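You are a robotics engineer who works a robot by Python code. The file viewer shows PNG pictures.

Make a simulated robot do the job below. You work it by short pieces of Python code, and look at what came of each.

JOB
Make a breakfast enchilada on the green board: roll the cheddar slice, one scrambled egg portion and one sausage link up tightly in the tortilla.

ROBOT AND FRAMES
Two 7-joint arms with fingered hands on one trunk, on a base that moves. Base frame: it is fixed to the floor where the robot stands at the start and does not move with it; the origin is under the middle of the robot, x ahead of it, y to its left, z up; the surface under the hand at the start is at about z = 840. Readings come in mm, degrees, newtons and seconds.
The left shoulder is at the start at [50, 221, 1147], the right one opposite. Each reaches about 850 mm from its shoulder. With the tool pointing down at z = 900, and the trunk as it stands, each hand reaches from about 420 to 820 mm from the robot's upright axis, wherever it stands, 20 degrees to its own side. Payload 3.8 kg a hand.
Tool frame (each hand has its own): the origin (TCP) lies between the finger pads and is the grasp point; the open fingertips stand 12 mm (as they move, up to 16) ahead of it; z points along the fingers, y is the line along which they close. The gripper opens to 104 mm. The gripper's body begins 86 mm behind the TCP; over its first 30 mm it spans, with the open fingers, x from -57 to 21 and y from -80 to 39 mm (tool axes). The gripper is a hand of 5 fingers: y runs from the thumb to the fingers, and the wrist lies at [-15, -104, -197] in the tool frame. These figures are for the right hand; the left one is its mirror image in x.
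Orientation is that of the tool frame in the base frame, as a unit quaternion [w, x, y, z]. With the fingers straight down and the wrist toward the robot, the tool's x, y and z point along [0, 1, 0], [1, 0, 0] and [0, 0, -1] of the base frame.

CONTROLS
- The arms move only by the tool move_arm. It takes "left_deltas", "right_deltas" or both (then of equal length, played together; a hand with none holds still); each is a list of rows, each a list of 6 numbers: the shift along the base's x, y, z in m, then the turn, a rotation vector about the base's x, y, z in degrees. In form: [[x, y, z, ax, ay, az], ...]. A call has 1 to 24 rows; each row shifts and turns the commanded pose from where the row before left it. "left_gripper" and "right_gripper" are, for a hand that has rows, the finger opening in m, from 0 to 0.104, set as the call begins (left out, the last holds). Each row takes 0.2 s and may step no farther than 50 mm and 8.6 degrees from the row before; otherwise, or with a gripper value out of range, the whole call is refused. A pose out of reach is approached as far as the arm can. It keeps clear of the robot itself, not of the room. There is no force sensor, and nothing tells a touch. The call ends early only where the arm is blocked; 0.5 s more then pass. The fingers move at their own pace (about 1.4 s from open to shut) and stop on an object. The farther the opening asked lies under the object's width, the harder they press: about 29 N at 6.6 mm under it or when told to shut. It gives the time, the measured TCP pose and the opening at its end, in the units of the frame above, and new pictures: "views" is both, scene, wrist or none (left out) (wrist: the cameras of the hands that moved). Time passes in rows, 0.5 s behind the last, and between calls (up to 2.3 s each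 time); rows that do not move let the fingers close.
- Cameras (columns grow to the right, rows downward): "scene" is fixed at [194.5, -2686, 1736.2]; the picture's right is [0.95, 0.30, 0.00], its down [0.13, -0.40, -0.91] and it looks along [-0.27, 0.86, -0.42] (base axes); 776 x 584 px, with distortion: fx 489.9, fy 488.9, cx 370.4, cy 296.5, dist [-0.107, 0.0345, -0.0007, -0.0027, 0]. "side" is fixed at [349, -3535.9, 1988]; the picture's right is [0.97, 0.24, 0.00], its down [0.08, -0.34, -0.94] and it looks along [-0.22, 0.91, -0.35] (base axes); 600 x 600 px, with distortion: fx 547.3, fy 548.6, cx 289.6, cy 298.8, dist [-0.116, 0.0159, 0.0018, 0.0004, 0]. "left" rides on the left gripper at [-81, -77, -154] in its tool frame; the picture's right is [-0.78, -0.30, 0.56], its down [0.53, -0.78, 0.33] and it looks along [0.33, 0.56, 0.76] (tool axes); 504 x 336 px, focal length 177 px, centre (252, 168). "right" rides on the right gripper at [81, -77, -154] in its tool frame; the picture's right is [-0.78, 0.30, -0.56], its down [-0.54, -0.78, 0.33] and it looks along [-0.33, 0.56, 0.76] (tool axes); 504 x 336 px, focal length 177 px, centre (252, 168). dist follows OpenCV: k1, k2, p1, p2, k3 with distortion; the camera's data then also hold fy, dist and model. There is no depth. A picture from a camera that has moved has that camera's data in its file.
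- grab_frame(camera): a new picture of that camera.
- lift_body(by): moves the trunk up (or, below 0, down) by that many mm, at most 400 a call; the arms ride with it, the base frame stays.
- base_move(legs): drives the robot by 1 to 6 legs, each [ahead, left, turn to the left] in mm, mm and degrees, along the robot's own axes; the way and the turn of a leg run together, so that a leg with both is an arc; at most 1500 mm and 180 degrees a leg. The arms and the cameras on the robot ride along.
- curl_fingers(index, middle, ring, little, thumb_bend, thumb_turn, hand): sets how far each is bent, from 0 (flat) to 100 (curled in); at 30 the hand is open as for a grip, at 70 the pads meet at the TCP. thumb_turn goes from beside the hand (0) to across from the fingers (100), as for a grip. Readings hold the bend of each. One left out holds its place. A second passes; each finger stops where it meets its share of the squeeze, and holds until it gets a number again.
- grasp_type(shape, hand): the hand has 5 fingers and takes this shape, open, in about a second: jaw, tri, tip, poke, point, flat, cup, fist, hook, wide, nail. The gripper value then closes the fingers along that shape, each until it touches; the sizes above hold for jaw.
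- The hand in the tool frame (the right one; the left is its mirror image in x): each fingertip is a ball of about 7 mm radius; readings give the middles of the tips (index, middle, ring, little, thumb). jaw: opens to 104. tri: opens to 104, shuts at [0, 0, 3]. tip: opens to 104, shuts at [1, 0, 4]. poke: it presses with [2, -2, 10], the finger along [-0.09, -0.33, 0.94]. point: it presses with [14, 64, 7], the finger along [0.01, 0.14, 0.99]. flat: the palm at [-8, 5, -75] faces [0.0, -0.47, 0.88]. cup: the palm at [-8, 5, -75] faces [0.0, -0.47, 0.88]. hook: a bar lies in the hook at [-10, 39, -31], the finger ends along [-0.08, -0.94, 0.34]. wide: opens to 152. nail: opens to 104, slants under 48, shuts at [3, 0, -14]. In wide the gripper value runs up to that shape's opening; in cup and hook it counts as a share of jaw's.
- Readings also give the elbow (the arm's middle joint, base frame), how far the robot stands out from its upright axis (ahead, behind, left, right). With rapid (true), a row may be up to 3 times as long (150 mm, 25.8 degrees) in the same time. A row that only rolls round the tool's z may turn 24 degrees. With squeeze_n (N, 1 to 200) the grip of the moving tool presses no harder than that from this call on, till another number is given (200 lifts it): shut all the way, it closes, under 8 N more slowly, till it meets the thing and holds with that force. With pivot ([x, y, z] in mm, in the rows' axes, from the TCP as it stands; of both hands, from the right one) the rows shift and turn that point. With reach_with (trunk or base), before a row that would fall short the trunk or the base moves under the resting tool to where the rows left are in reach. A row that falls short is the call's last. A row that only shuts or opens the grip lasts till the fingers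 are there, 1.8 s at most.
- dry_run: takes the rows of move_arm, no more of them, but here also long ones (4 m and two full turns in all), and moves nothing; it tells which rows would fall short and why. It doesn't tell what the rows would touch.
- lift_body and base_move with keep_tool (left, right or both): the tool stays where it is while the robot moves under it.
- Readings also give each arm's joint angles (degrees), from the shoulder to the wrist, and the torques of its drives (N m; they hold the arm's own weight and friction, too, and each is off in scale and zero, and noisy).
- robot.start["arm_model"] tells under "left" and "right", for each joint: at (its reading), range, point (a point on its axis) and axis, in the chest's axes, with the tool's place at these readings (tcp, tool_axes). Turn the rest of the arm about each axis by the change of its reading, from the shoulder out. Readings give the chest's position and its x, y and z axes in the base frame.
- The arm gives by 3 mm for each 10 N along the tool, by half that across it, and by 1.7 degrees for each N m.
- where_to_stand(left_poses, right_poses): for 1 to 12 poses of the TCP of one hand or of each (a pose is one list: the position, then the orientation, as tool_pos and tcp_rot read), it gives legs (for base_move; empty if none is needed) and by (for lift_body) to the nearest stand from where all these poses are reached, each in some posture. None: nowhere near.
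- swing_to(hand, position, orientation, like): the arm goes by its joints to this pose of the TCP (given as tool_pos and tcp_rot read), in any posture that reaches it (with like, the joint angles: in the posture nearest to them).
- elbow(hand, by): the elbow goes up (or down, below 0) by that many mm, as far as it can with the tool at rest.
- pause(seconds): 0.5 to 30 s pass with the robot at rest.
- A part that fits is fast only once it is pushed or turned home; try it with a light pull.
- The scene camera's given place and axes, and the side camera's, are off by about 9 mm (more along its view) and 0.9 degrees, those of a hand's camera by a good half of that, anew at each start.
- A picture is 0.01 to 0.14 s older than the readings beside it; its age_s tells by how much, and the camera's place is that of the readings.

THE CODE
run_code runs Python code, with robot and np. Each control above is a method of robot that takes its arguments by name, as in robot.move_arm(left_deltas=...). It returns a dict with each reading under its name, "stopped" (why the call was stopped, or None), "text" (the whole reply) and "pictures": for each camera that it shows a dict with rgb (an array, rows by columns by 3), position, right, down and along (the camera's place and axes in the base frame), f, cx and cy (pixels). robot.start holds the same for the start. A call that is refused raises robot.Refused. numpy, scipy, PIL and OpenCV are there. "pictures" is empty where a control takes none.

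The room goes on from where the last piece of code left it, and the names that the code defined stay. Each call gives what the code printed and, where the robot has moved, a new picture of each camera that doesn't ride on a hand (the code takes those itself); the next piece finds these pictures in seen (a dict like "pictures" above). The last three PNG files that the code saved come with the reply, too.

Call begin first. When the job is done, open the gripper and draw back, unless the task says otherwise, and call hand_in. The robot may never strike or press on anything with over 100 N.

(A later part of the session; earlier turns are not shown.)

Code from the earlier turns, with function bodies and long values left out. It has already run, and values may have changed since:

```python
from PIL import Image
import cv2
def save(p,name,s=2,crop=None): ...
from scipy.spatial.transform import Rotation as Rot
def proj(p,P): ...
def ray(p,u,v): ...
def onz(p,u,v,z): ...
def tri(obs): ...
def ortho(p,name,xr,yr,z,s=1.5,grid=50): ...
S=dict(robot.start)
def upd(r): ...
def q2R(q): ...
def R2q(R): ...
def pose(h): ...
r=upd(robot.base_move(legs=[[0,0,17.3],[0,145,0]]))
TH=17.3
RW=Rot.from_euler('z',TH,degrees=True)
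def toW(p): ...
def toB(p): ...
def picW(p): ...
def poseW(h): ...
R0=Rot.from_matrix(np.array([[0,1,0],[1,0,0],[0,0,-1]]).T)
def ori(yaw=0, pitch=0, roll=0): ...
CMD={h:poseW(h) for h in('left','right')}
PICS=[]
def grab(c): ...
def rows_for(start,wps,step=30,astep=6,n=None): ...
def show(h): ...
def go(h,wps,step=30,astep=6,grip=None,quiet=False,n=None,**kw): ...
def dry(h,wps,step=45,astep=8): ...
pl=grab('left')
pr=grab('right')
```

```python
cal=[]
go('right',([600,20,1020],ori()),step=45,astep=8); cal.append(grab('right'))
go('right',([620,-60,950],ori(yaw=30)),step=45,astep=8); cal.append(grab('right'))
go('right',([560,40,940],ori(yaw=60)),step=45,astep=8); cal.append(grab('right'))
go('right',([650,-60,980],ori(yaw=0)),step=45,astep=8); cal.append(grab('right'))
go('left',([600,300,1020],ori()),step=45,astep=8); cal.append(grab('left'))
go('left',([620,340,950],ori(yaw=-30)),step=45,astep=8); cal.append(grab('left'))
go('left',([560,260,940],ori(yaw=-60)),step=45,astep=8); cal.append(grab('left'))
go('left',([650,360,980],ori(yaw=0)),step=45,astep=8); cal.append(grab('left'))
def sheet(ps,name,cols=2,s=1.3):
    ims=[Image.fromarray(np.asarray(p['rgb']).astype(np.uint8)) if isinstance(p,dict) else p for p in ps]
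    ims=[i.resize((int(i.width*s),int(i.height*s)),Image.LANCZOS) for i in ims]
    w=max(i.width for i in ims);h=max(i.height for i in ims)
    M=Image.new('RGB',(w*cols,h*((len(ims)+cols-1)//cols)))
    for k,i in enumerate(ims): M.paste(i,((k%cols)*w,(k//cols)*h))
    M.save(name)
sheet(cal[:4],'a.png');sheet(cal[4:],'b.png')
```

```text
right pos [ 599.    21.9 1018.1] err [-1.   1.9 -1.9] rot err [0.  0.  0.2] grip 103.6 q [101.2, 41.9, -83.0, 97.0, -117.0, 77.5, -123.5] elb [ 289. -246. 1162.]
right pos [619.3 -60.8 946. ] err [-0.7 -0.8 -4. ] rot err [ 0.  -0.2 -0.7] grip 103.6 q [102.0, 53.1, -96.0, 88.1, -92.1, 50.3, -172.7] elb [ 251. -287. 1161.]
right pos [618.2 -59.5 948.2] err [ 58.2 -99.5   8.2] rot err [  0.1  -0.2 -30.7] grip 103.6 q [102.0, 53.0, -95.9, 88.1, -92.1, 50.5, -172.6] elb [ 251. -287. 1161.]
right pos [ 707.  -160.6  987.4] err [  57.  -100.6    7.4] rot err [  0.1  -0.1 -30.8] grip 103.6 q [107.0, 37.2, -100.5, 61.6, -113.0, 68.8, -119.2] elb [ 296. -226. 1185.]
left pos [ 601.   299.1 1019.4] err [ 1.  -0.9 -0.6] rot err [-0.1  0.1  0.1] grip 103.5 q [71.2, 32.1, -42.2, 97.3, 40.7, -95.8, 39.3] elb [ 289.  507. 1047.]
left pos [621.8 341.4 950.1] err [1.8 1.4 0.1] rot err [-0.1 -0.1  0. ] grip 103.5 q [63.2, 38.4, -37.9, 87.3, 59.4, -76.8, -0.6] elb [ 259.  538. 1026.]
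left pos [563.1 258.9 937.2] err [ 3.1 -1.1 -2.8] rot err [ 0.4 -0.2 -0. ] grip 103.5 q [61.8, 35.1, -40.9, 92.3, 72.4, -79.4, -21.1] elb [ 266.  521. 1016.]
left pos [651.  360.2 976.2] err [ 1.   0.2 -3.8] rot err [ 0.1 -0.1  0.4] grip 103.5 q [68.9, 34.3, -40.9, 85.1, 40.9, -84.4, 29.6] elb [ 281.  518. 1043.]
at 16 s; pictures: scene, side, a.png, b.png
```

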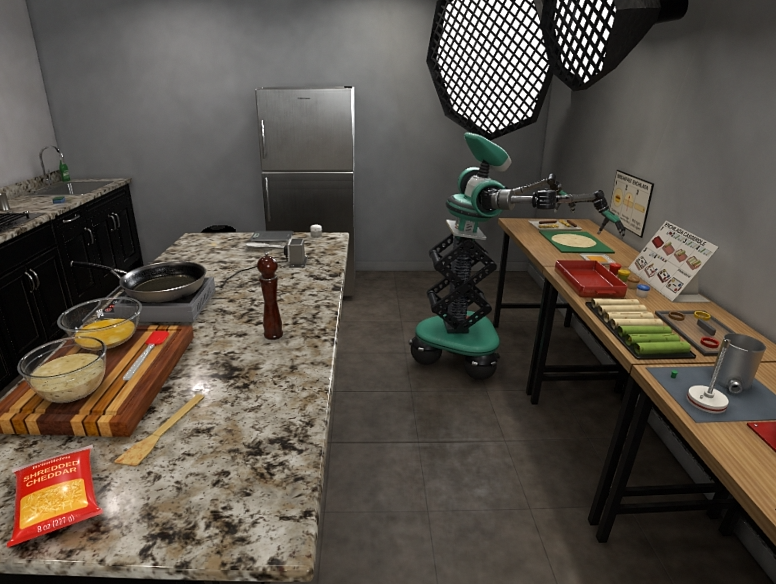

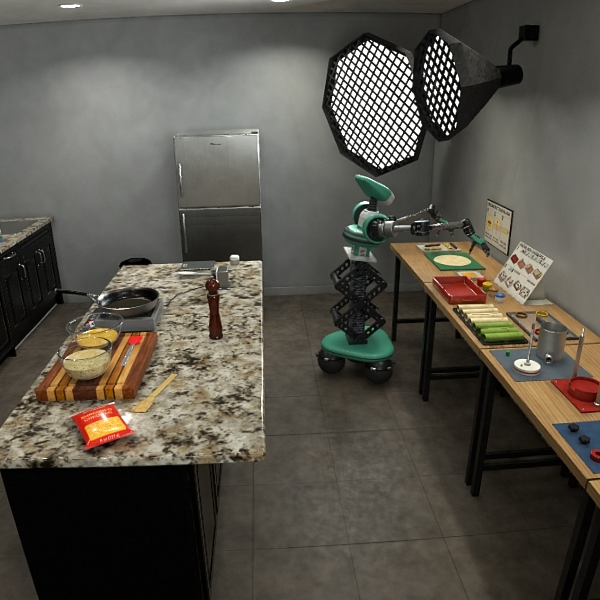

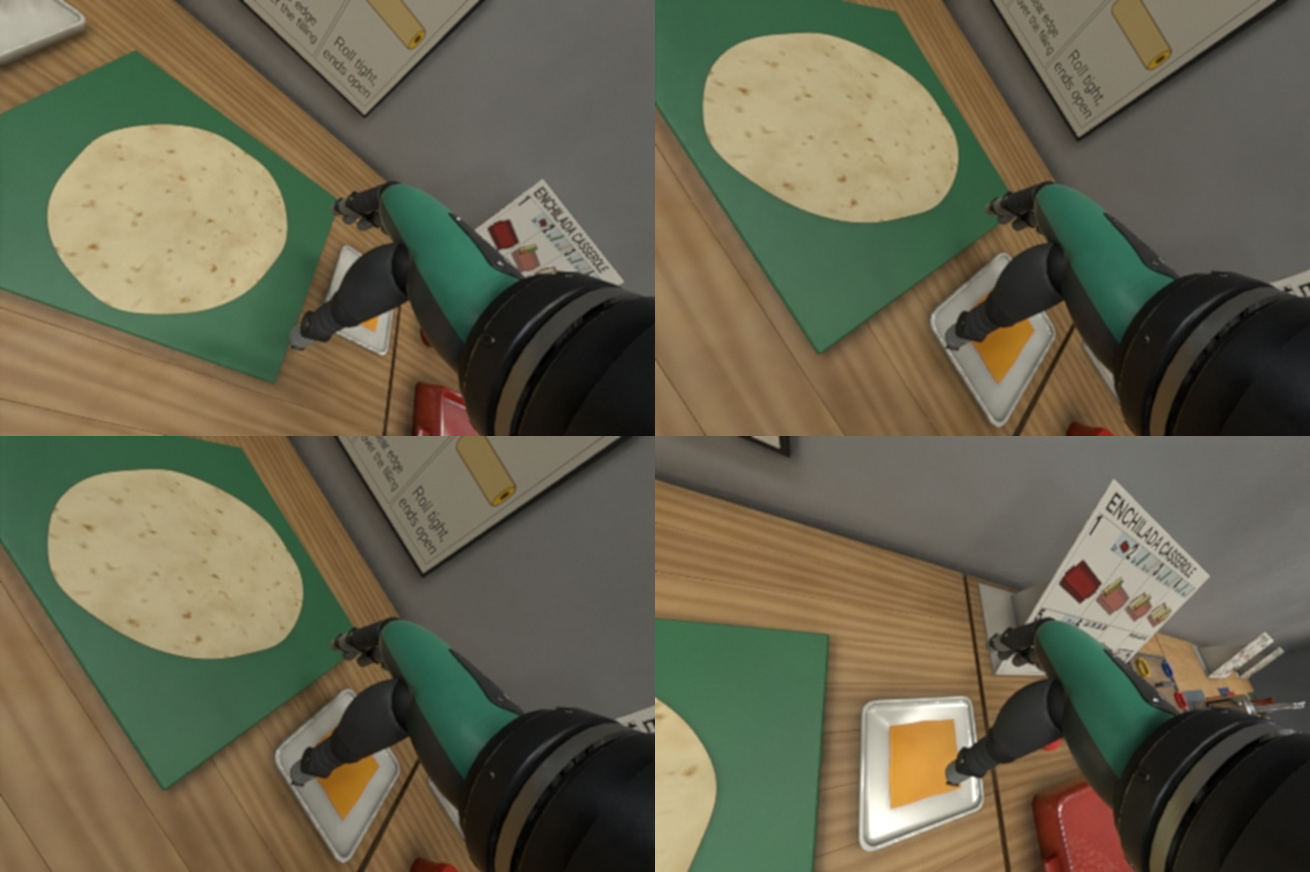

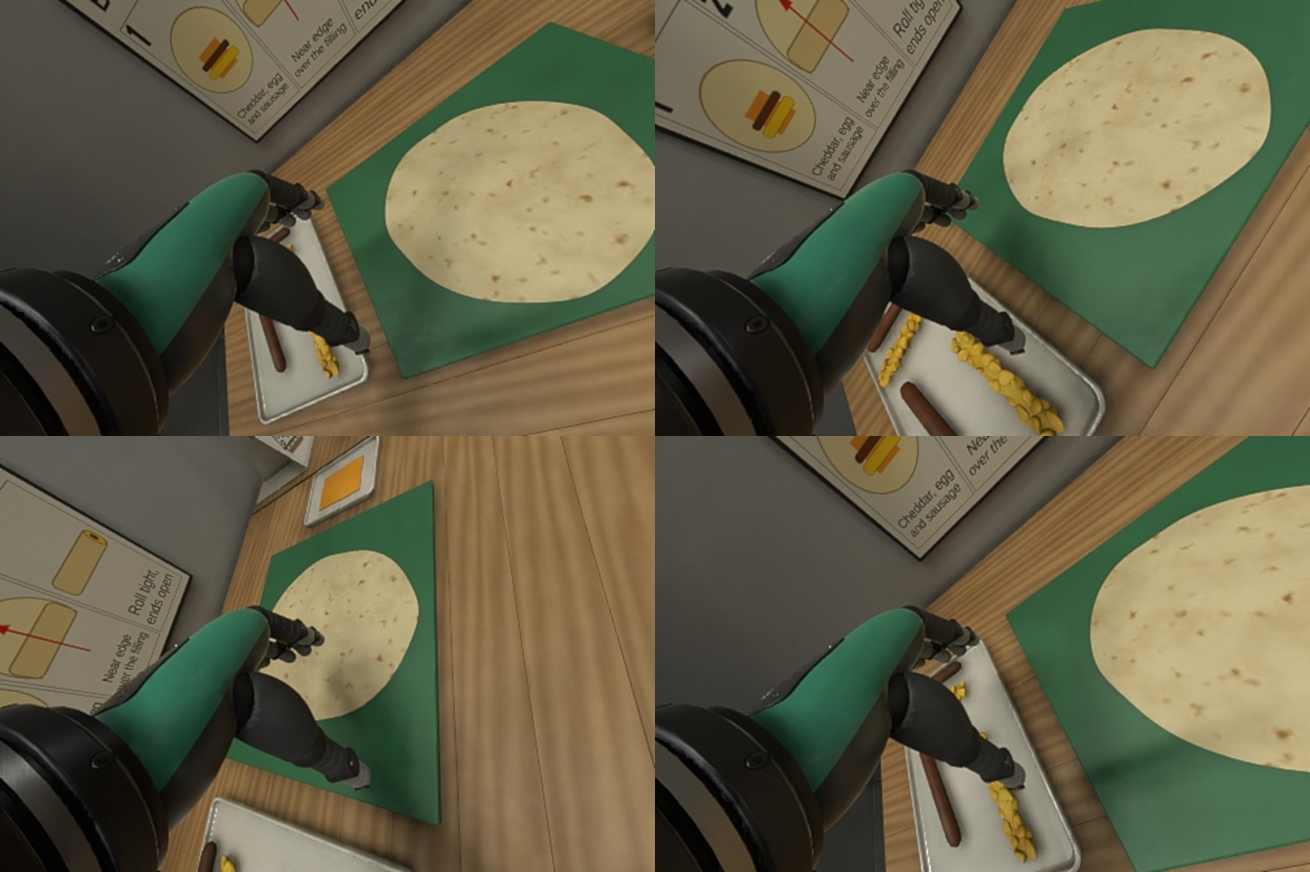

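```python
KEYS=set(S.keys())
def extra(r):
    return [l for l in r['text'].split('\n') if l.split(':')[0] not in KEYS]
def go(h,wps,step=30,astep=6,grip=None,quiet=False,n=None,**kw):
    if isinstance(wps,tuple): wps=[wps]
    rows,end=rows_for(CMD[h],wps,step,astep,n)
    for i in range(0,len(rows),24):
        a={h+'_deltas':rows[i:i+24]}
        if grip is not None and i==0: a[h+'_gripper']=grip/1000
        r=upd(robot.move_arm(**a,**kw)); ex=extra(r)
        if ex: print('EXTRA',ex)
        if r['stopped'] or any('short' in e for e in ex):
            CMD[h]=poseW(h); show(h); raise RuntimeError('move ended early')
    CMD[h]=end
    if not quiet: show(h)
    p,R=poseW(h)
    if np.linalg.norm(p-end[0])>12 or (R*end[1].inv()).magnitude()>np.radians(5):
        show(h); raise RuntimeError('off target')
    return True
r=upd(robot.pause(seconds=1)); print(r['text']); print(extra(r))
CMD['right']=poseW('right'); show('left'); show('right')
AM=robot.start['arm_model']
def fk(h,q):
    m=AM[h]; R=np.eye(3); t=np.zeros(3); pts=[]
    for i in range(7):
        a=np.array(m['axis'][i]);a=a/np.linalg.norm(a);p=np.array(m['point'][i])
        pts.append(R@p+t)
        Ri=Rot.from_rotvec(a*np.radians(q[i]-m['at'][i])).as_matrix()
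        t=R@(p-Ri@p)+t; R=R@Ri
    C=np.array(S['chest axes']).T; c=np.array(S['chest position'])
    P=C@(R@np.array(m['tcp'])+t)+c; Rt=C@R@np.array(m['tool_axes']).T
    return toW(P),RW.inv()*Rot.from_matrix(Rt),[toW(C@p+c) for p in pts]
from scipy.optimize import least_squares
def ik(h,P,R,q0,w=0.02):
    lo,hi=np.array(AM[h]['range']).T
    def f(q):
        p,r,_=fk(h,q); return np.r_[p-P,(r*R.inv()).as_rotvec(degrees=True)*3,w*(q-q0)]
    s=least_squares(f,np.clip(q0,lo+1,hi-1),bounds=(lo,hi)); return s.x,np.linalg.norm(s.fun[:6])
for h in('left','right'):
    p,R,pts=fk(h,S[h+'_joint angles']); print(p,poseW(h)[0],(R*poseW(h)[1].inv()).as_rotvec(degrees=True))
ql=np.array(S['left_joint angles'])
import itertools
pL,RL,ptsL=fk('left',ql)
for sg in itertools.product([1,-1],repeat=4):
    q=ql*np.array([1,1,sg[0],1,sg[1],sg[2],sg[3]]); p,R,pts=fk('right',q)
    if abs(p[0]-pL[0])<30 and abs(p[2]-pL[2])<30: print(sg,p,(R*R0.inv()).as_rotvec(degrees=True))
```

```text
time_s: 17.5
left_tool_pos: [513.7, 539.3, 977.3]
left_tcp_rot: [-0.001, 0.592, 0.806, 0.002]
left_grip_width: 103.5
left_shape: jaw
left_bend: [30.0, 30.0, 30.0, 30.0, 30.0, 97.0]
left_fingertips: [[-6.5, 58.3, 2.5], [11.4, 58.5, 3.8], [28.0, 60.0, 0.1], [42.8, 56.5, -19.2], [0.6, -58.6, 2.3]]
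left_joint angles: [68.8, 34.5, -40.9, 85.3, 40.9, -84.3, 29.5]
left_joint torques: [15.01, 2.15, 5.56, 2.71, -0.25, 0.62, 0.1]
left_elbow: [110.7, 577.4, 1043.7]
right_tool_pos: [724.1, 56.4, 986.6]
right_tcp_rot: [0.002, 0.783, 0.622, 0.0]
right_grip_width: 103.6
right_shape: jaw
right_bend: [30.0, 30.0, 30.0, 30.0, 30.0, 97.0]
right_fingertips: [[5.5, 57.7, 3.2], [-11.2, 59.2, 3.8], [-28.4, 59.4, 0.1], [-42.5, 57.6, -19.0], [0.2, -59.1, 2.2]]
right_joint angles: [108.2, 37.4, -101.5, 62.0, -112.4, 68.7, -119.2]
right_joint torques: [17.56, -0.86, 7.52, -2.38, -0.77, -0.54, -0.14]
right_elbow: [353.6, -129.7, 1185.1]
trunk travel left (down, up): [-225.0, 231.0]
robot x, y, heading: [-43.9, 139.0, 17.6]
stands out: [772.0, 350.0, 450.0, 444.0]
chest position: [-34.4, 143.6, 1152.5]
chest axes: [[0.9443, 0.2971, -0.1415], [-0.3001, 0.9539, 0.0], [0.135, 0.0425, 0.9899]]
[]
left pos [650.8 362.1 977.3] err [ 0.8  2.1 -2.7] rot err [ 0.2 -0.1  0.1] grip 103.5 q [68.8, 34.5, -40.9, 85.3, 40.9, -84.3, 29.5] elb [ 277.  518. 1044.]
right pos [ 708.1 -161.5  986.6] err [0. 0. 0.] rot err [0. 0. 0.] grip 103.6 q [108.2, 37.4, -101.5, 62.0, -112.4, 68.7, -119.2] elb [ 299. -229. 1185.]
[649.69352804 362.16459539 978.67550995] [650.83489229 362.14102636 977.3       ] [-0.00916798 -0.08582842  0.07924818]
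[ 706.84884292 -162.22621482  987.70494234] [ 708.11423782 -161.48063723  986.6       ] [-0.00836913 -0.04674265 -0.16486818]
(1, 1, 1, 1) [650.86831463 -64.22859636 978.61160936] [-0.20951037 -0.19668066  0.1460439 ]
(1, 1, 1, -1) [ 654.34137564 -101.69025587  981.31173932] [-35.79405493  -0.13898061  47.20707771]
at 17 s; pictures: scene, side
```

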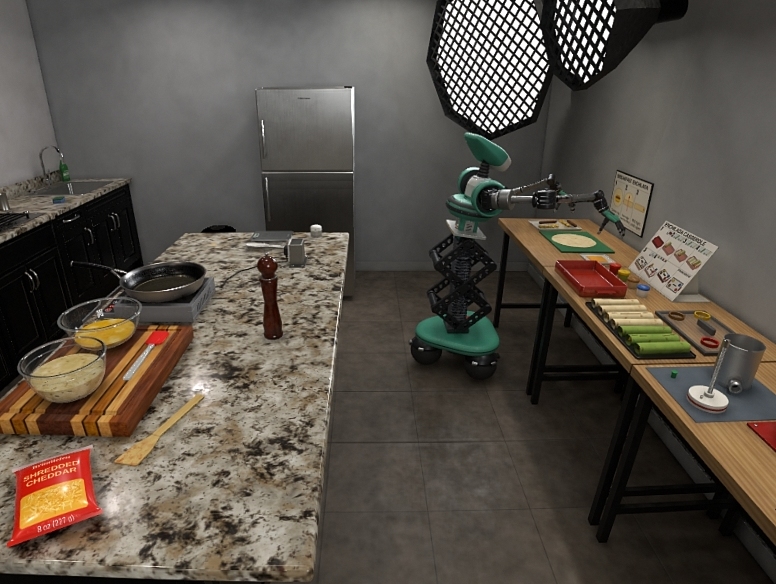

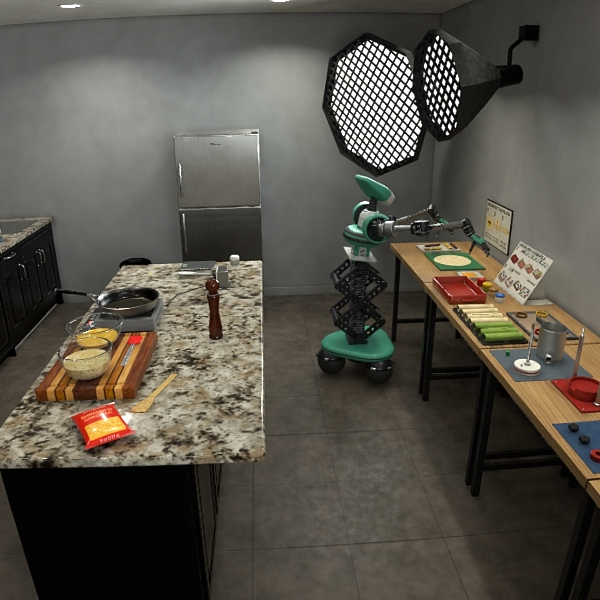

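```python
go('right',([520,-60,1120],ori()),step=45,astep=8)
def swing(h,P,R,like):
    r=upd(robot.swing_to(hand=h,position=[float(x) for x in toB(P)],orientation=R2q(RW*R),like=[float(x) for x in like]))
    print(extra(r)); CMD[h]=(np.array(P,float),R); show(h)
q,e=ik('right',np.array([540,-60,1080.]),ori(),ql); print(q,e)
swing('right',[540,-60,1080],ori(),q)
```

```text
right pos [ 521.3  -61.6 1118.7] err [ 1.3 -1.6 -1.3] rot err [-0.4 -0.2 -0.1] grip 103.6 q [126.6, 59.9, -94.3, 110.8, -98.8, 80.9, -128.1] elb [ 205. -313. 1227.]
[  70.98618786   42.64958353  -33.23385116  109.46011589   50.5930306
 -104.52805434   38.83927396] 0.004524108394380743
[]
right pos [ 540.4  -60.6 1079.7] err [ 0.4 -0.6 -0.3] rot err [ 0.   0.2 -0.1] grip 103.7 q [76.9, 48.2, -41.4, 109.6, 56.7, -99.8, 42.6] elb [ 254. -277. 1092.]
at 25 s; pictures: scene, side
```

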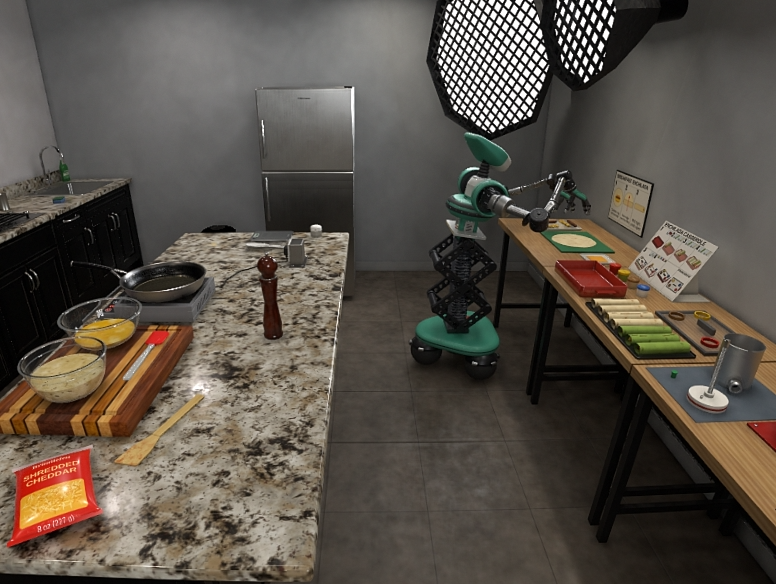

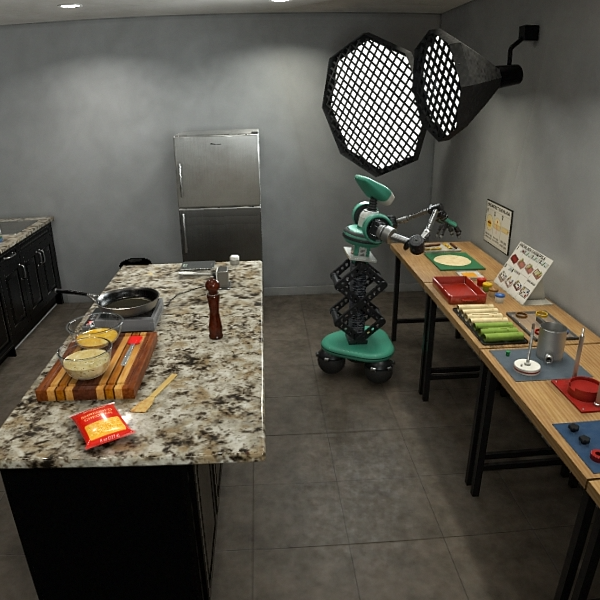

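```python
def wait(t=0.5): return upd(robot.pause(seconds=t))
cal2=[]
for P,R in [([600,20,1000],ori()),([600,-40,930],ori(yaw=35)),([560,40,930],ori(yaw=70)),([680,60,910],ori(yaw=10,pitch=-10)),([560,60,910],ori(yaw=0,pitch=15)),([600,-60,1000],ori())]:
    go('right',(P,R),step=45,astep=8); wait(); cal2.append(grab('right'))
for P,R in [([600,280,1000],ori()),([600,330,930],ori(yaw=-35)),([560,250,930],ori(yaw=-70)),([680,230,910],ori(yaw=-10,pitch=-10)),([560,230,910],ori(yaw=0,pitch=15)),([600,360,1000],ori())]:
    go('left',(P,R),step=45,astep=8); wait(); cal2.append(grab('left'))
sheet([ortho(p,None,(480,840),(-70,370),848,1.0,grid=50) for p in cal2],'a.png',cols=4,s=0.9)
```

```text
right pos [601.4  19.7 998.1] err [ 1.4 -0.3 -1.9] rot err [-0.   0.3 -0.1] grip 103.7 q [74.7, 33.7, -51.6, 97.0, 43.4, -91.2, 45.7] elb [ 293. -215. 1059.]
right pos [599.1 -39.9 929.5] err [-0.9  0.1 -0.5] rot err [ 0.  -0.2 -0.1] grip 103.7 q [63.8, 45.6, -46.1, 92.2, 66.8, -70.3, -0.9] elb [ 247. -268. 1040.]
right pos [561.   41.  931.8] err [1.  1.  1.8] rot err [ 0.1 -0.1  0.1] grip 103.7 q [67.0, 37.4, -48.4, 88.0, 82.9, -77.0, -31.8] elb [ 272. -233. 1036.]
right pos [682.5  60.5 908.7] err [ 2.5  0.5 -1.3] rot err [ 0.4  0.3 -0.2] grip 103.7 q [80.1, 14.5, -57.5, 55.0, 49.3, -76.3, 23.1] elb [ 329. -119. 1073.]
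right pos [557.5  60.  910.6] err [-2.5  0.   0.6] rot err [ 0.1 -0.3 -0. ] grip 103.7 q [62.0, 40.3, -63.7, 115.6, 18.5, -79.5, 65.8] elb [ 253. -241. 1016.]
right pos [596.7 -60.9 999.5] err [-3.3 -0.9 -0.5] rot err [ 0.1 -0.1  0.3] grip 103.7 q [74.6, 47.4, -51.7, 100.1, 51.8, -84.7, 40.8] elb [ 257. -274. 1078.]
left pos [598.7 280.5 996.9] err [-1.3  0.5 -3.1] rot err [ 0.3 -0.4  0.1] grip 103.5 q [69.0, 30.7, -44.4, 98.3, 37.8, -94.3, 42.0] elb [ 288.  501. 1037.]
left pos [600.4 329.7 931.2] err [ 0.4 -0.3  1.2] rot err [ 0.1 -0.1  0. ] grip 103.5 q [59.6, 40.4, -38.7, 92.1, 61.6, -75.0, -2.6] elb [ 247.  543. 1017.]
left pos [559.1 248.4 927.1] err [-0.9 -1.6 -2.9] rot err [ 0.   0.  -0.2] grip 103.5 q [63.1, 33.1, -42.5, 87.6, 77.9, -80.5, -32.4] elb [ 271.  512. 1017.]
left pos [681.1 230.5 909. ] err [ 1.1  0.5 -1. ] rot err [0.3 0.3 0.3] grip 103.5 q [77.9, 11.3, -51.7, 54.1, 43.2, -78.5, 21.4] elb [ 331.  403. 1064.]
left pos [562.3 232.4 905.4] err [ 2.3  2.4 -4.6] rot err [ 0.  -0.2  0.2] grip 103.5 q [54.7, 35.2, -56.1, 113.8, 14.0, -81.0, 59.7] elb [246. 518. 984.]
left pos [603.2 359.9 999.8] err [ 3.2 -0.1 -0.2] rot err [-0.   0.3 -0.2] grip 103.5 q [68.8, 41.9, -42.3, 97.8, 46.5, -88.8, 35.7] elb [ 263.  547. 1051.]
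at 48 s; pictures: scene, side, a.png
```

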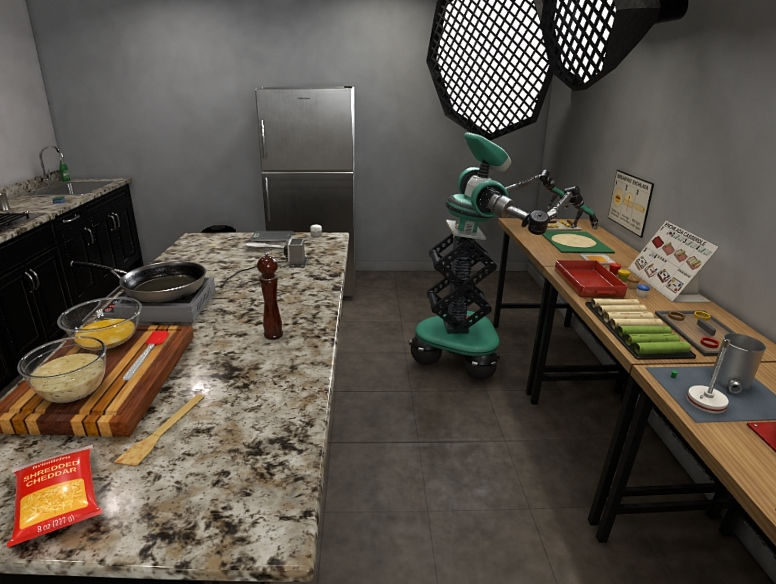

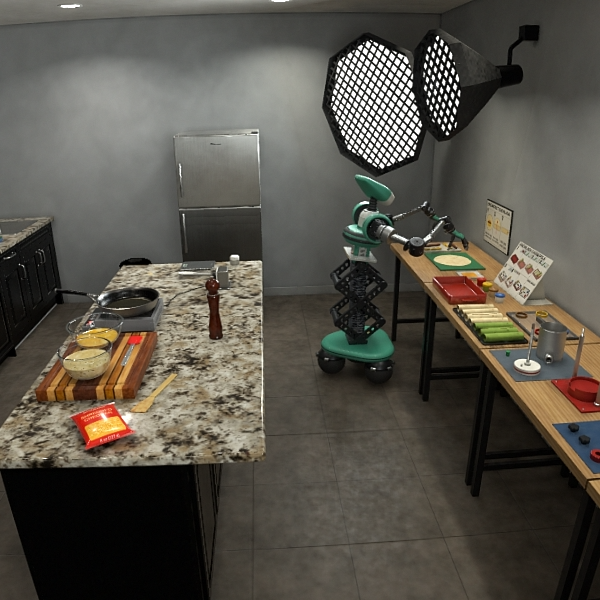

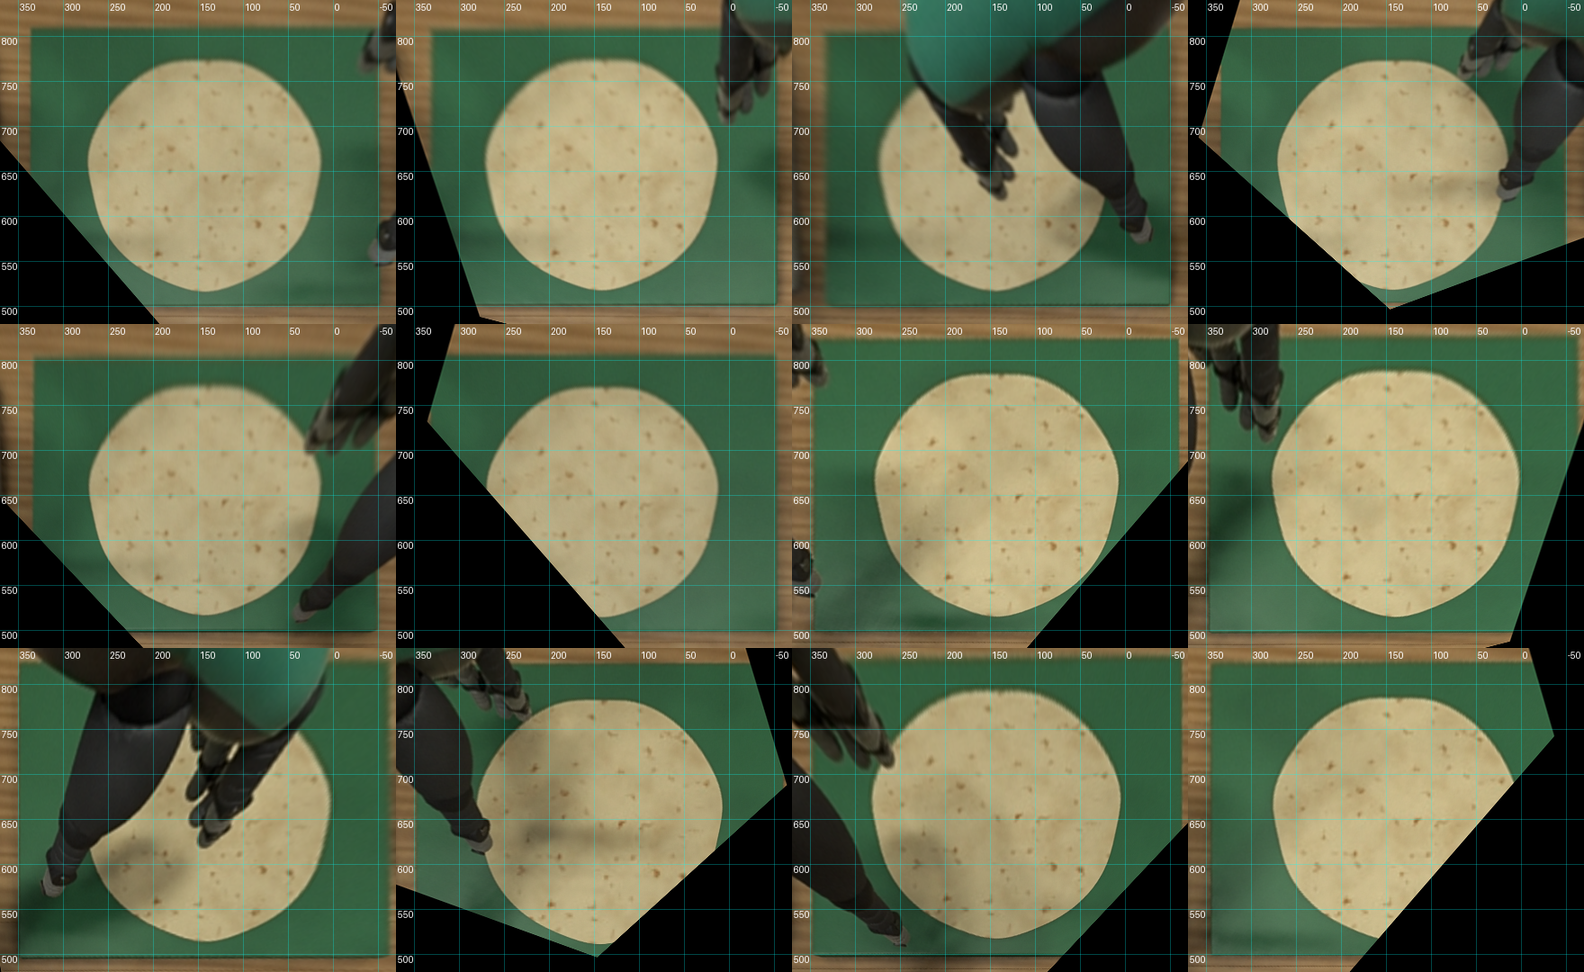

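```python
XR=(480,840);YR=(-70,370);SC=2.0
def og(p,z=848):
    I=np.asarray(ortho(p,None,XR,YR,z,SC,grid=0)).astype(np.float32)
    m=((I[...,0]>120)&(I[...,0]>I[...,2]*1.15)&(I[...,1]>90)).astype(np.uint8)
    g=np.log(I[...,2]+10); g=cv2.GaussianBlur(g,(0,0),2)-cv2.GaussianBlur(g,(0,0),10)
    return g,m
def px2w(r,c,z=848): return np.array([XR[1]-r/SC,YR[1]-c/SC,z])
allp=cal2+[cal[0],cal[1],cal[4],cal[5],cal[6]]
G=[og(p) for p in allp]
g0,m0=G[7]
m0e=cv2.erode(m0,np.ones((45,45),np.uint8))
yy,xx=np.mgrid[:g0.shape[0],:g0.shape[1]]
inside=np.hypot(XR[1]-yy/SC-652,YR[1]-xx/SC-140)<122
pts=cv2.goodFeaturesToTrack(g0,40,0.03,25,mask=(m0e*inside).astype(np.uint8),blockSize=7)[:,0].astype(int)
obs=[]
for j,(c,r_) in enumerate(pts):
    T=g0[r_-22:r_+23,c-22:c+23]
    for i,(g,m) in enumerate(G):
        r0,c0=max(0,r_-60),max(0,c-60); W=g[r0:r_+61,c0:c+61]
        n=cv2.matchTemplate(W,T,cv2.TM_CCOEFF_NORMED); _,mx,_,loc=cv2.minMaxLoc(n)
        rr,cc=r0+loc[1]+22,c0+loc[0]+22
        if mx>0.8 and m[rr-22:rr+23,cc-22:cc+23].mean()>0.97:
            obs.append((i,j,proj(allp[i],px2w(rr,cc))))
print(len(pts),len(obs),np.bincount([o[0] for o in obs]))
def camadj(p,d,e=None):
    q=dict(p); M=np.array([p['right'],p['down'],p['along']]).T
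    M2=M@Rot.from_rotvec(d[3:6],degrees=True).as_matrix(); pos=p['position']+M@d[:3]
    if e is not None:
        M2=Rot.from_rotvec(e[3:6],degrees=True).as_matrix()@M2; pos=pos+e[:3]
    q['position']=pos;q['right'],q['down'],q['along']=M2.T
    return q
X0=np.array([px2w(r_,c)[:2] for c,r_ in pts]); N=len(allp)
oi=np.array([o[0] for o in obs]);oj=np.array([o[1] for o in obs]);ou=np.array([o[2] for o in obs])
def unpack(x): return {'left':x[:6],'right':x[6:12]},x[12],x[13:13+6*N].reshape(N,6),x[13+6*N:].reshape(-1,2)
def res(x):
    D,z,E,X=unpack(x); out=[]
    for i,p in enumerate(allp):
        k=oi==i
        if k.any(): out.append((proj(camadj(p,D[p['cam']],E[i]),np.c_[X[oj[k]],np.full(k.sum(),z)])-ou[k]).ravel()/0.4)
    pri=[D['left']/[3,3,3,.4,.4,.4],D['right']/[3,3,3,.4,.4,.4],(E/[.8,.8,.8,.12,.12,.12]).ravel(),((X-X0)/100).ravel()]
    return np.concatenate(out+pri)
s=least_squares(res,np.r_[np.zeros(12),848,np.zeros(6*N),X0.ravel()],loss='soft_l1')
D,zt,E,X=unpack(s.x); print(np.round(D['left'],2),np.round(D['right'],2),zt, np.sqrt(np.median(s.fun[:2*len(obs)]**2))*.4)
print(np.round(E,2))
cov=np.linalg.inv(s.jac.T@s.jac); print(np.round(np.sqrt(np.diag(cov)[:13]),2))
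```

```text
40 595 [40 40 20 38 40 33 40 40 19 34 38 30 40 40 38 40 25]
[0.07 2.92 6.1  0.   0.11 0.29] [ 0.73 -3.1  -8.57  0.1   0.17  0.4 ] 851.3102629711784 0.0752736329909819
[[-0.25 -0.05 -0.28 -0.02  0.05 -0.04]
 [-0.15  0.03 -0.55 -0.07  0.04  0.04]
 [ 0.1  -0.01 -0.03 -0.01 -0.03 -0.05]
 [-0.3   0.09  0.65  0.07  0.03 -0.02]
 [ 0.24  0.68 -0.52  0.02 -0.03  0.01]
 [ 0.3  -0.2   0.87  0.03 -0.08  0.06]
 [-0.12  0.01  0.06 -0.01 -0.04  0.01]
 [ 0.02 -0.95 -0.46 -0.02  0.02 -0.07]
 [ 0.19 -0.18 -0.27  0.02  0.02  0.08]
 [ 0.12 -0.15  0.45 -0.05 -0.01  0.  ]
 [-0.52  0.53  0.04  0.07  0.02  0.02]
 [ 0.19 -0.04 -0.01  0.01 -0.    0.  ]
 [ 0.17  0.24  0.35  0.01 -0.06  0.  ]
 [ 0.43 -0.48  0.1  -0.03 -0.03 -0.02]
 [-0.24  0.16 -1.    0.05  0.04 -0.04]
 [-0.08  0.48  0.35  0.01 -0.01 -0.06]
 [-0.13 -0.27  0.16 -0.04  0.03  0.05]]
[1.25 0.96 1.71 0.11 0.1  0.13 1.31 1.01 1.72 0.12 0.11 0.13 1.89]
at 48 s; pictures: none, as the robot has not moved
```

```python
DC={k:v.copy() for k,v in D.items()}
def grab(c):
    p=picW(robot.grab_frame(camera=c)['pictures'][c]); p['cam']=c
    if c in('left','right'): p=camadj(p,DC[c]); p['tool']=poseW(c); p['tips']=tipsW(c)
    PICS.append(p); p['id']=len(PICS)-1
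    return p
def tipsW(h):
    p,R=poseW(h); return p+R.apply(np.array(S[h+'_fingertips']))
ch=[]
for P,R in [([640,-230,950],ori(yaw=0)),([700,-200,905],ori(yaw=0)),([600,-190,910],ori(yaw=30))]:
    go('right',(P,R),step=45,astep=8); wait(); ch.append(grab('right'))
sheet(ch,'a.png',s=1.6)
sheet([ortho(p,None,(560,770),(-260,-40),843,2.5,grid=20) for p in ch],'b.png',cols=3,s=1)
```

```text
right pos [ 639.8 -232.6  947.8] err [-0.2 -2.6 -2.2] rot err [ 0.  -0.3  0.3] grip 103.7 q [67.9, 56.3, -45.9, 80.0, 60.8, -68.3, 15.4] elb [ 218. -304. 1075.]
right pos [ 698.7 -204.5  903.2] err [-1.3 -4.5 -1.8] rot err [ 0.1 -0.1  0.3] grip 103.7 q [72.7, 42.0, -50.7, 60.5, 56.2, -62.0, 11.1] elb [ 267. -251. 1068.]
right pos [ 600.5 -192.7  910. ] err [ 0.5 -2.7 -0. ] rot err [ 0.1  0.1 -0.2] grip 103.7 q [60.0, 59.1, -43.3, 83.3, 79.8, -64.2, -16.4] elb [ 196. -313. 1061.]
at 53 s; pictures: scene, side, a.png, b.png
```

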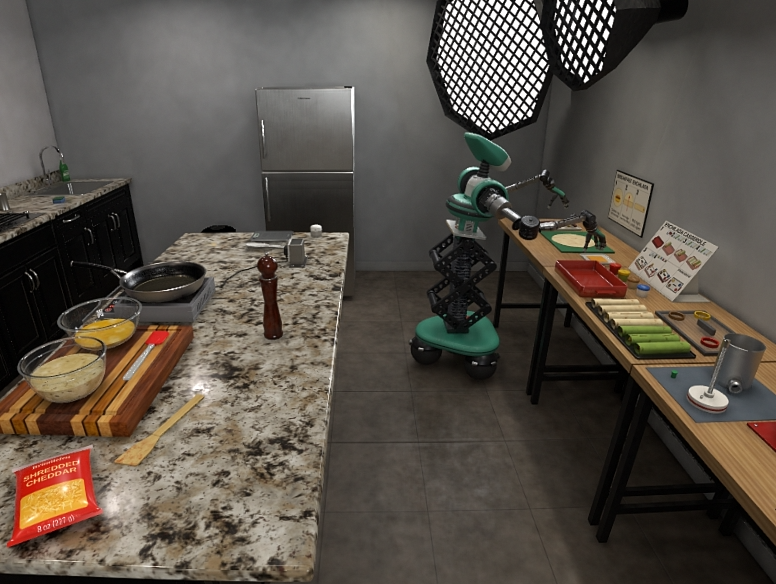

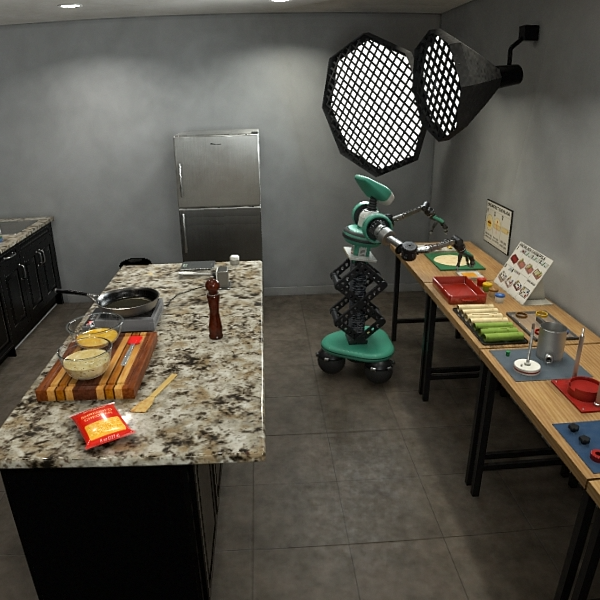

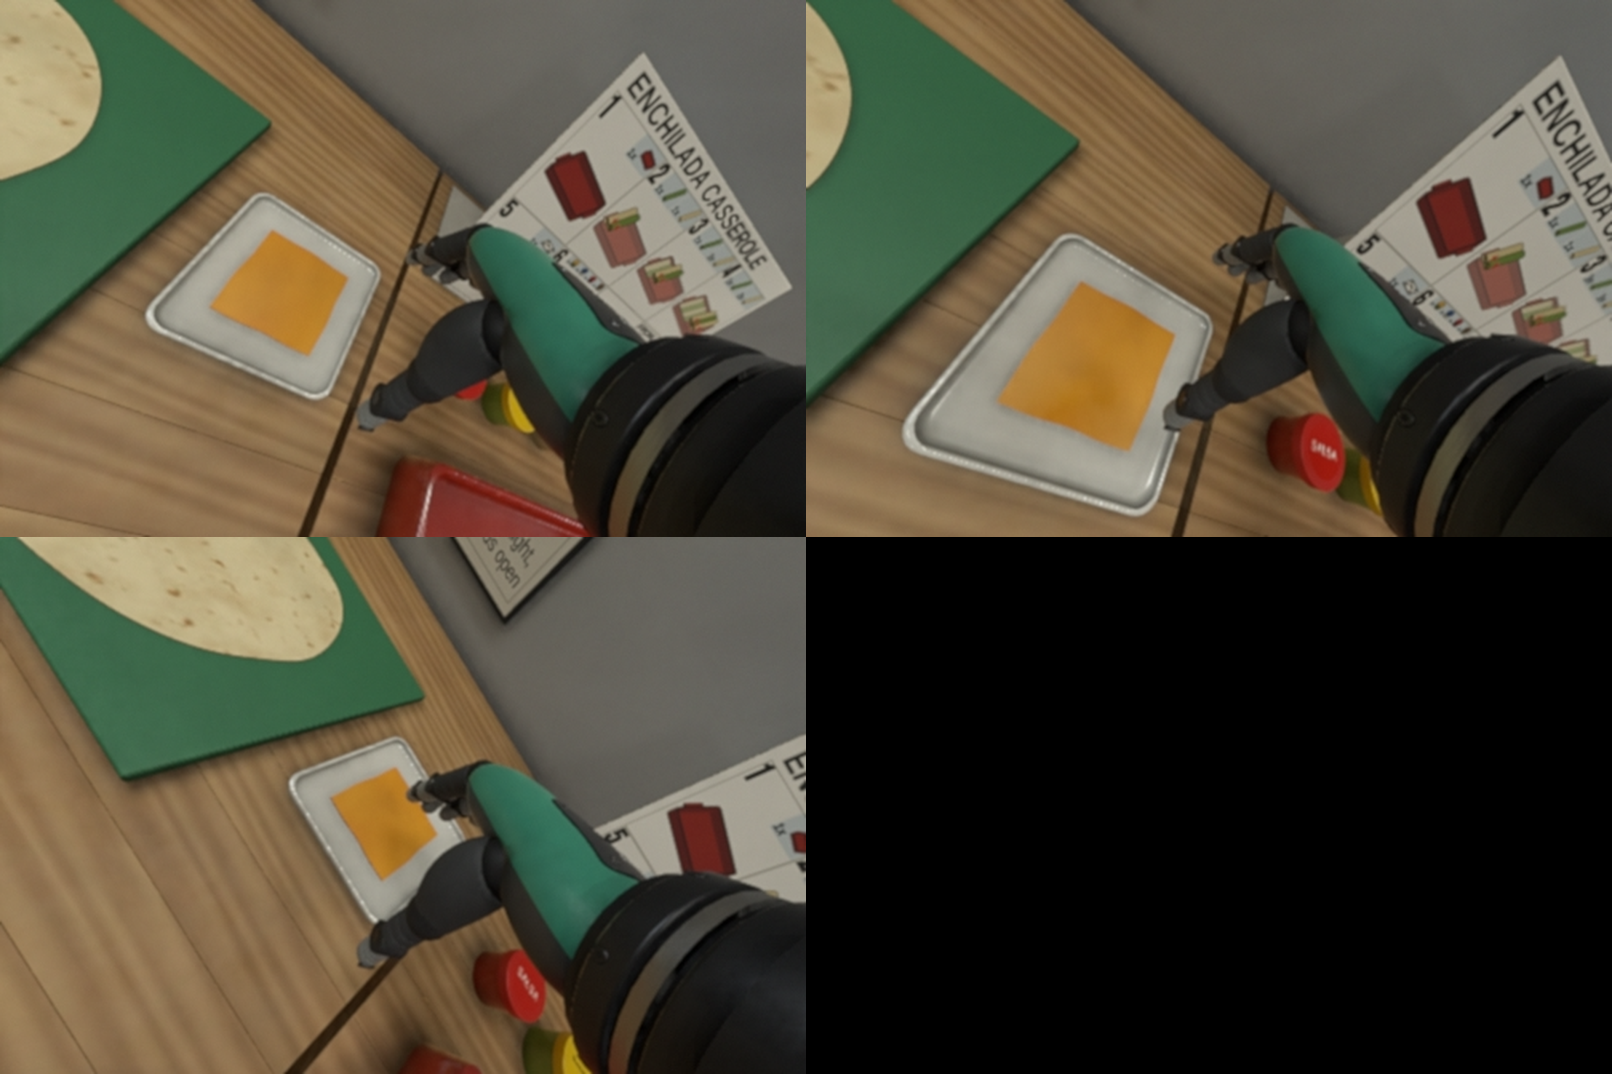

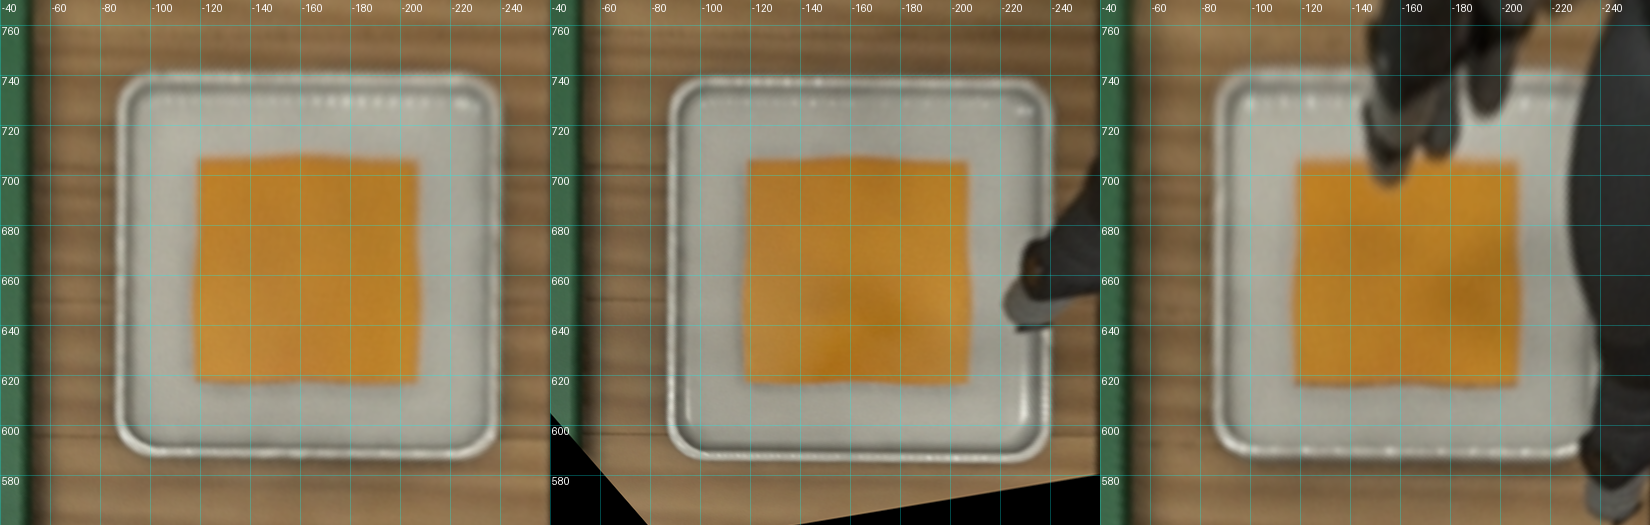

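```python
go('right',([600,60,1000],ori()),step=45,astep=8)
def grip(h,w,n=1,**kw):
    r=upd(robot.move_arm(**{h+'_deltas':[[0]*6]*n,h+'_gripper':w/1000},**kw)); ex=extra(r)
    if ex: print(ex)
    return r
def shape(h,s):
    r=upd(robot.grasp_type(shape=s,hand=h)); ex=extra(r)
    if ex: print(ex)
TIP={}
for sh in('jaw','tri','tip','nail'):
    shape('right',sh); print(sh)
    for w in(104,80,60,45,30,15,5,0):
        grip('right',w); TIP[sh,w]=np.array(S['right_fingertips']); print(w,S['right_grip_width'],S['right_bend'],S['right_fingertips'])
shape('right','jaw')
```

```text
right pos [598.9  60.4 999.4] err [-1.1  0.4 -0.6] rot err [ 0.   0.2 -0.2] grip 103.7 q [78.6, 29.6, -57.0, 95.4, 43.5, -91.7, 50.9] elb [ 308. -194. 1076.]
jaw
104 103.7 [30.0, 30.0, 30.0, 30.0, 30.0, 97.0] [[5.5, 57.7, 3.2], [-11.2, 59.2, 3.8], [-28.4, 59.4, 0.1], [-42.5, 57.6, -19.0], [0.2, -59.1, 2.2]]
80 78.9 [40.0, 39.0, 39.0, 41.0, 40.0, 99.0] [[5.3, 46.7, 4.0], [-11.2, 46.6, 3.4], [-26.5, 47.7, 0.4], [-42.0, 47.0, -14.5], [0.5, -46.9, 3.5]]
60 59.0 [47.0, 47.0, 47.0, 47.0, 48.0, 100.0] [[5.5, 37.3, 4.5], [-10.2, 37.2, 3.4], [-26.3, 38.1, 0.3], [-43.0, 39.2, -11.7], [0.6, -37.2, 2.9]]
45 45.1 [53.0, 53.0, 53.0, 52.0, 52.0, 100.0] [[6.1, 29.9, 4.6], [-11.2, 28.9, 4.3], [-27.2, 29.9, 0.3], [-43.0, 31.1, -11.7], [0.1, -29.4, 2.8]]
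30 28.9 [59.0, 58.0, 58.0, 58.0, 59.0, 100.0] [[6.5, 22.0, 3.8], [-11.3, 22.0, 3.9], [-26.8, 22.6, 0.3], [-43.3, 24.0, -12.2], [-0.2, -21.9, 2.8]]
15 16.5 [69.0, 67.0, 64.0, 64.0, 65.0, 100.0] [[5.6, 11.1, 1.7], [-10.3, 13.4, 3.4], [-27.3, 14.8, 0.2], [-42.6, 17.1, -11.9], [2.1, -5.9, 0.1]]
5 7.7 [70.0, 70.0, 68.0, 67.0, 67.0, 100.0] [[5.6, 7.7, 2.7], [-10.7, 7.8, 3.7], [-26.9, 10.1, -0.4], [-43.2, 11.8, -12.4], [0.4, -3.8, 0.5]]
0 0.4 [70.0, 71.0, 71.0, 71.0, 70.0, 100.0] [[7.0, 4.6, 4.8], [-11.4, 3.4, 3.5], [-27.0, 3.9, 0.2], [-41.7, 5.9, -12.3], [-0.7, -1.7, 2.2]]
tri
104 97.1 [30.0, 30.0, 94.0, 96.0, 34.0, 97.0] [[9.1, 58.3, 3.0], [-8.7, 58.1, 4.9], [-24.8, -8.1, -54.3], [-35.9, -8.3, -62.0], [0.4, -60.6, 0.3]]
80 78.9 [39.0, 39.0, 95.0, 96.0, 40.0, 98.0] [[8.4, 47.3, 3.7], [-9.8, 46.5, 3.8], [-25.2, -6.9, -55.3], [-35.9, -8.3, -62.0], [0.0, -48.0, 3.8]]
60 58.5 [47.0, 47.0, 95.0, 96.0, 48.0, 100.0] [[8.2, 36.0, 4.1], [-8.9, 36.5, 3.5], [-25.2, -6.9, -55.3], [-35.9, -8.3, -62.0], [-0.1, -37.0, 3.9]]
45 44.9 [53.0, 53.0, 95.0, 96.0, 53.0, 100.0] [[9.4, 28.4, 3.3], [-8.4, 28.8, 3.7], [-25.2, -6.9, -55.3], [-36.9, -7.8, -60.8], [0.4, -30.2, 3.5]]
30 31.0 [58.0, 58.0, 95.0, 96.0, 58.0, 100.0] [[8.7, 22.2, 4.3], [-7.9, 22.1, 4.7], [-25.0, -7.5, -57.1], [-36.7, -7.9, -61.7], [-0.4, -21.9, 2.5]]
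15 16.0 [66.0, 66.0, 95.0, 97.0, 64.0, 100.0] [[8.4, 12.7, 2.6], [-8.8, 12.7, 2.7], [-25.0, -7.5, -57.1], [-36.2, -7.4, -61.5], [0.4, -13.8, 1.7]]
5 2.9 [68.0, 68.0, 95.0, 96.0, 69.0, 100.0] [[9.1, 9.3, 4.4], [-8.1, 9.3, 4.6], [-24.5, -6.9, -55.6], [-36.2, -7.4, -61.5], [-0.3, -9.6, 2.8]]
0 0.0 [71.0, 71.0, 96.0, 97.0, 70.0, 100.0] [[9.5, 3.4, 4.0], [-8.7, 3.0, 3.6], [-25.1, -7.2, -57.0], [-36.7, -7.5, -63.1], [0.0, -3.5, 2.3]]
tip
104 100.4 [32.0, 93.0, 95.0, 96.0, 33.0, 97.0] [[1.8, 55.4, 3.0], [-9.1, -4.0, -46.6], [-25.0, -7.3, -55.4], [-35.4, -7.6, -61.3], [0.1, -59.3, 1.6]]
80 32.7 [53.0, 93.0, 95.0, 96.0, 57.0, 100.0] [[-0.5, 26.9, 4.3], [-9.3, -3.9, -47.8], [-25.0, -7.3, -55.4], [-35.4, -7.6, -61.3], [0.0, -28.0, 3.9]]
60 62.7 [46.0, 93.0, 95.0, 96.0, 45.0, 100.0] [[0.0, 36.9, 4.5], [-9.0, -3.9, -47.1], [-25.0, -7.3, -55.4], [-35.4, -7.6, -61.3], [-0.6, -38.2, 2.9]]
45 43.1 [52.0, 93.0, 95.0, 96.0, 54.0, 100.0] [[0.4, 28.3, 4.1], [-9.0, -3.9, -47.1], [-24.4, -7.1, -55.0], [-37.0, -8.3, -62.5], [0.1, -30.1, 3.0]]
30 28.0 [59.0, 93.0, 95.0, 96.0, 59.0, 100.0] [[0.2, 20.9, 4.3], [-9.0, -3.9, -47.1], [-24.4, -7.1, -55.0], [-37.0, -8.3, -62.5], [0.0, -21.7, 3.0]]
15 14.3 [66.0, 93.0, 95.0, 96.0, 65.0, 100.0] [[0.4, 11.9, 3.1], [-9.0, -3.9, -47.1], [-24.4, -7.4, -56.9], [-36.1, -7.4, -62.5], [1.1, -12.4, 1.7]]
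5 5.4 [69.0, 94.0, 96.0, 97.0, 69.0, 100.0] [[1.4, 8.7, 3.9], [-9.0, -4.6, -48.7], [-25.0, -6.7, -56.9], [-36.3, -8.3, -63.2], [0.3, -7.6, 1.7]]
0 0.0 [70.0, 95.0, 97.0, 98.0, 70.0, 100.0] [[1.7, 3.5, 4.5], [-8.9, -3.9, -51.2], [-25.1, -6.8, -58.5], [-36.0, -7.7, -63.2], [-1.8, -3.9, 2.1]]
nail
104 93.2 [31.0, 93.0, 95.0, 96.0, 34.0, 97.0] [[-0.4, 57.1, 2.4], [-9.4, -3.9, -46.9], [-24.9, -6.7, -56.2], [-36.2, -7.6, -62.2], [0.5, -59.7, 1.8]]
80 74.5 [45.0, 94.0, 96.0, 97.0, 40.0, 99.0] [[1.2, 38.4, 5.3], [-8.8, -3.7, -48.8], [-24.6, -6.1, -57.0], [-36.6, -8.7, -63.2], [-0.5, -42.0, 3.8]]
60 60.3 [51.0, 93.0, 95.0, 96.0, 38.0, 100.0] [[1.2, 36.9, -5.0], [-8.7, -4.0, -46.9], [-25.3, -6.9, -54.2], [-37.0, -8.0, -62.1], [-0.2, -38.2, -4.8]]
45 45.7 [62.0, 93.0, 95.0, 96.0, 40.0, 100.0] [[0.8, 30.2, -13.9], [-8.7, -4.0, -46.9], [-25.3, -6.9, -54.2], [-35.6, -8.2, -62.3], [0.2, -31.1, -15.0]]
30 30.5 [70.0, 93.0, 95.0, 96.0, 50.0, 100.0] [[1.9, 22.6, -13.6], [-8.7, -4.0, -46.9], [-24.1, -7.1, -55.1], [-35.6, -8.2, -62.3], [1.3, -23.5, -14.9]]
15 14.6 [74.0, 93.0, 95.0, 96.0, 50.0, 100.0] [[4.2, 13.6, -15.2], [-9.2, -3.7, -47.7], [-25.2, -7.4, -55.4], [-35.6, -8.2, -62.3], [2.5, -13.7, -16.2]]
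5 4.7 [76.0, 94.0, 96.0, 97.0, 100.0, 100.0] [[3.4, 6.4, -15.6], [-8.1, -3.5, -49.6], [-24.5, -7.1, -57.0], [-36.0, -8.2, -63.2], [3.5, -8.2, -17.1]]
0 0.2 [76.0, 95.0, 97.0, 98.0, 52.0, 100.0] [[3.9, 4.5, -13.8], [-8.5, -3.8, -50.1], [-25.6, -6.9, -57.8], [-35.9, -9.0, -64.1], [1.9, -5.8, -15.6]]
at 96 s; pictures: scene, side
```

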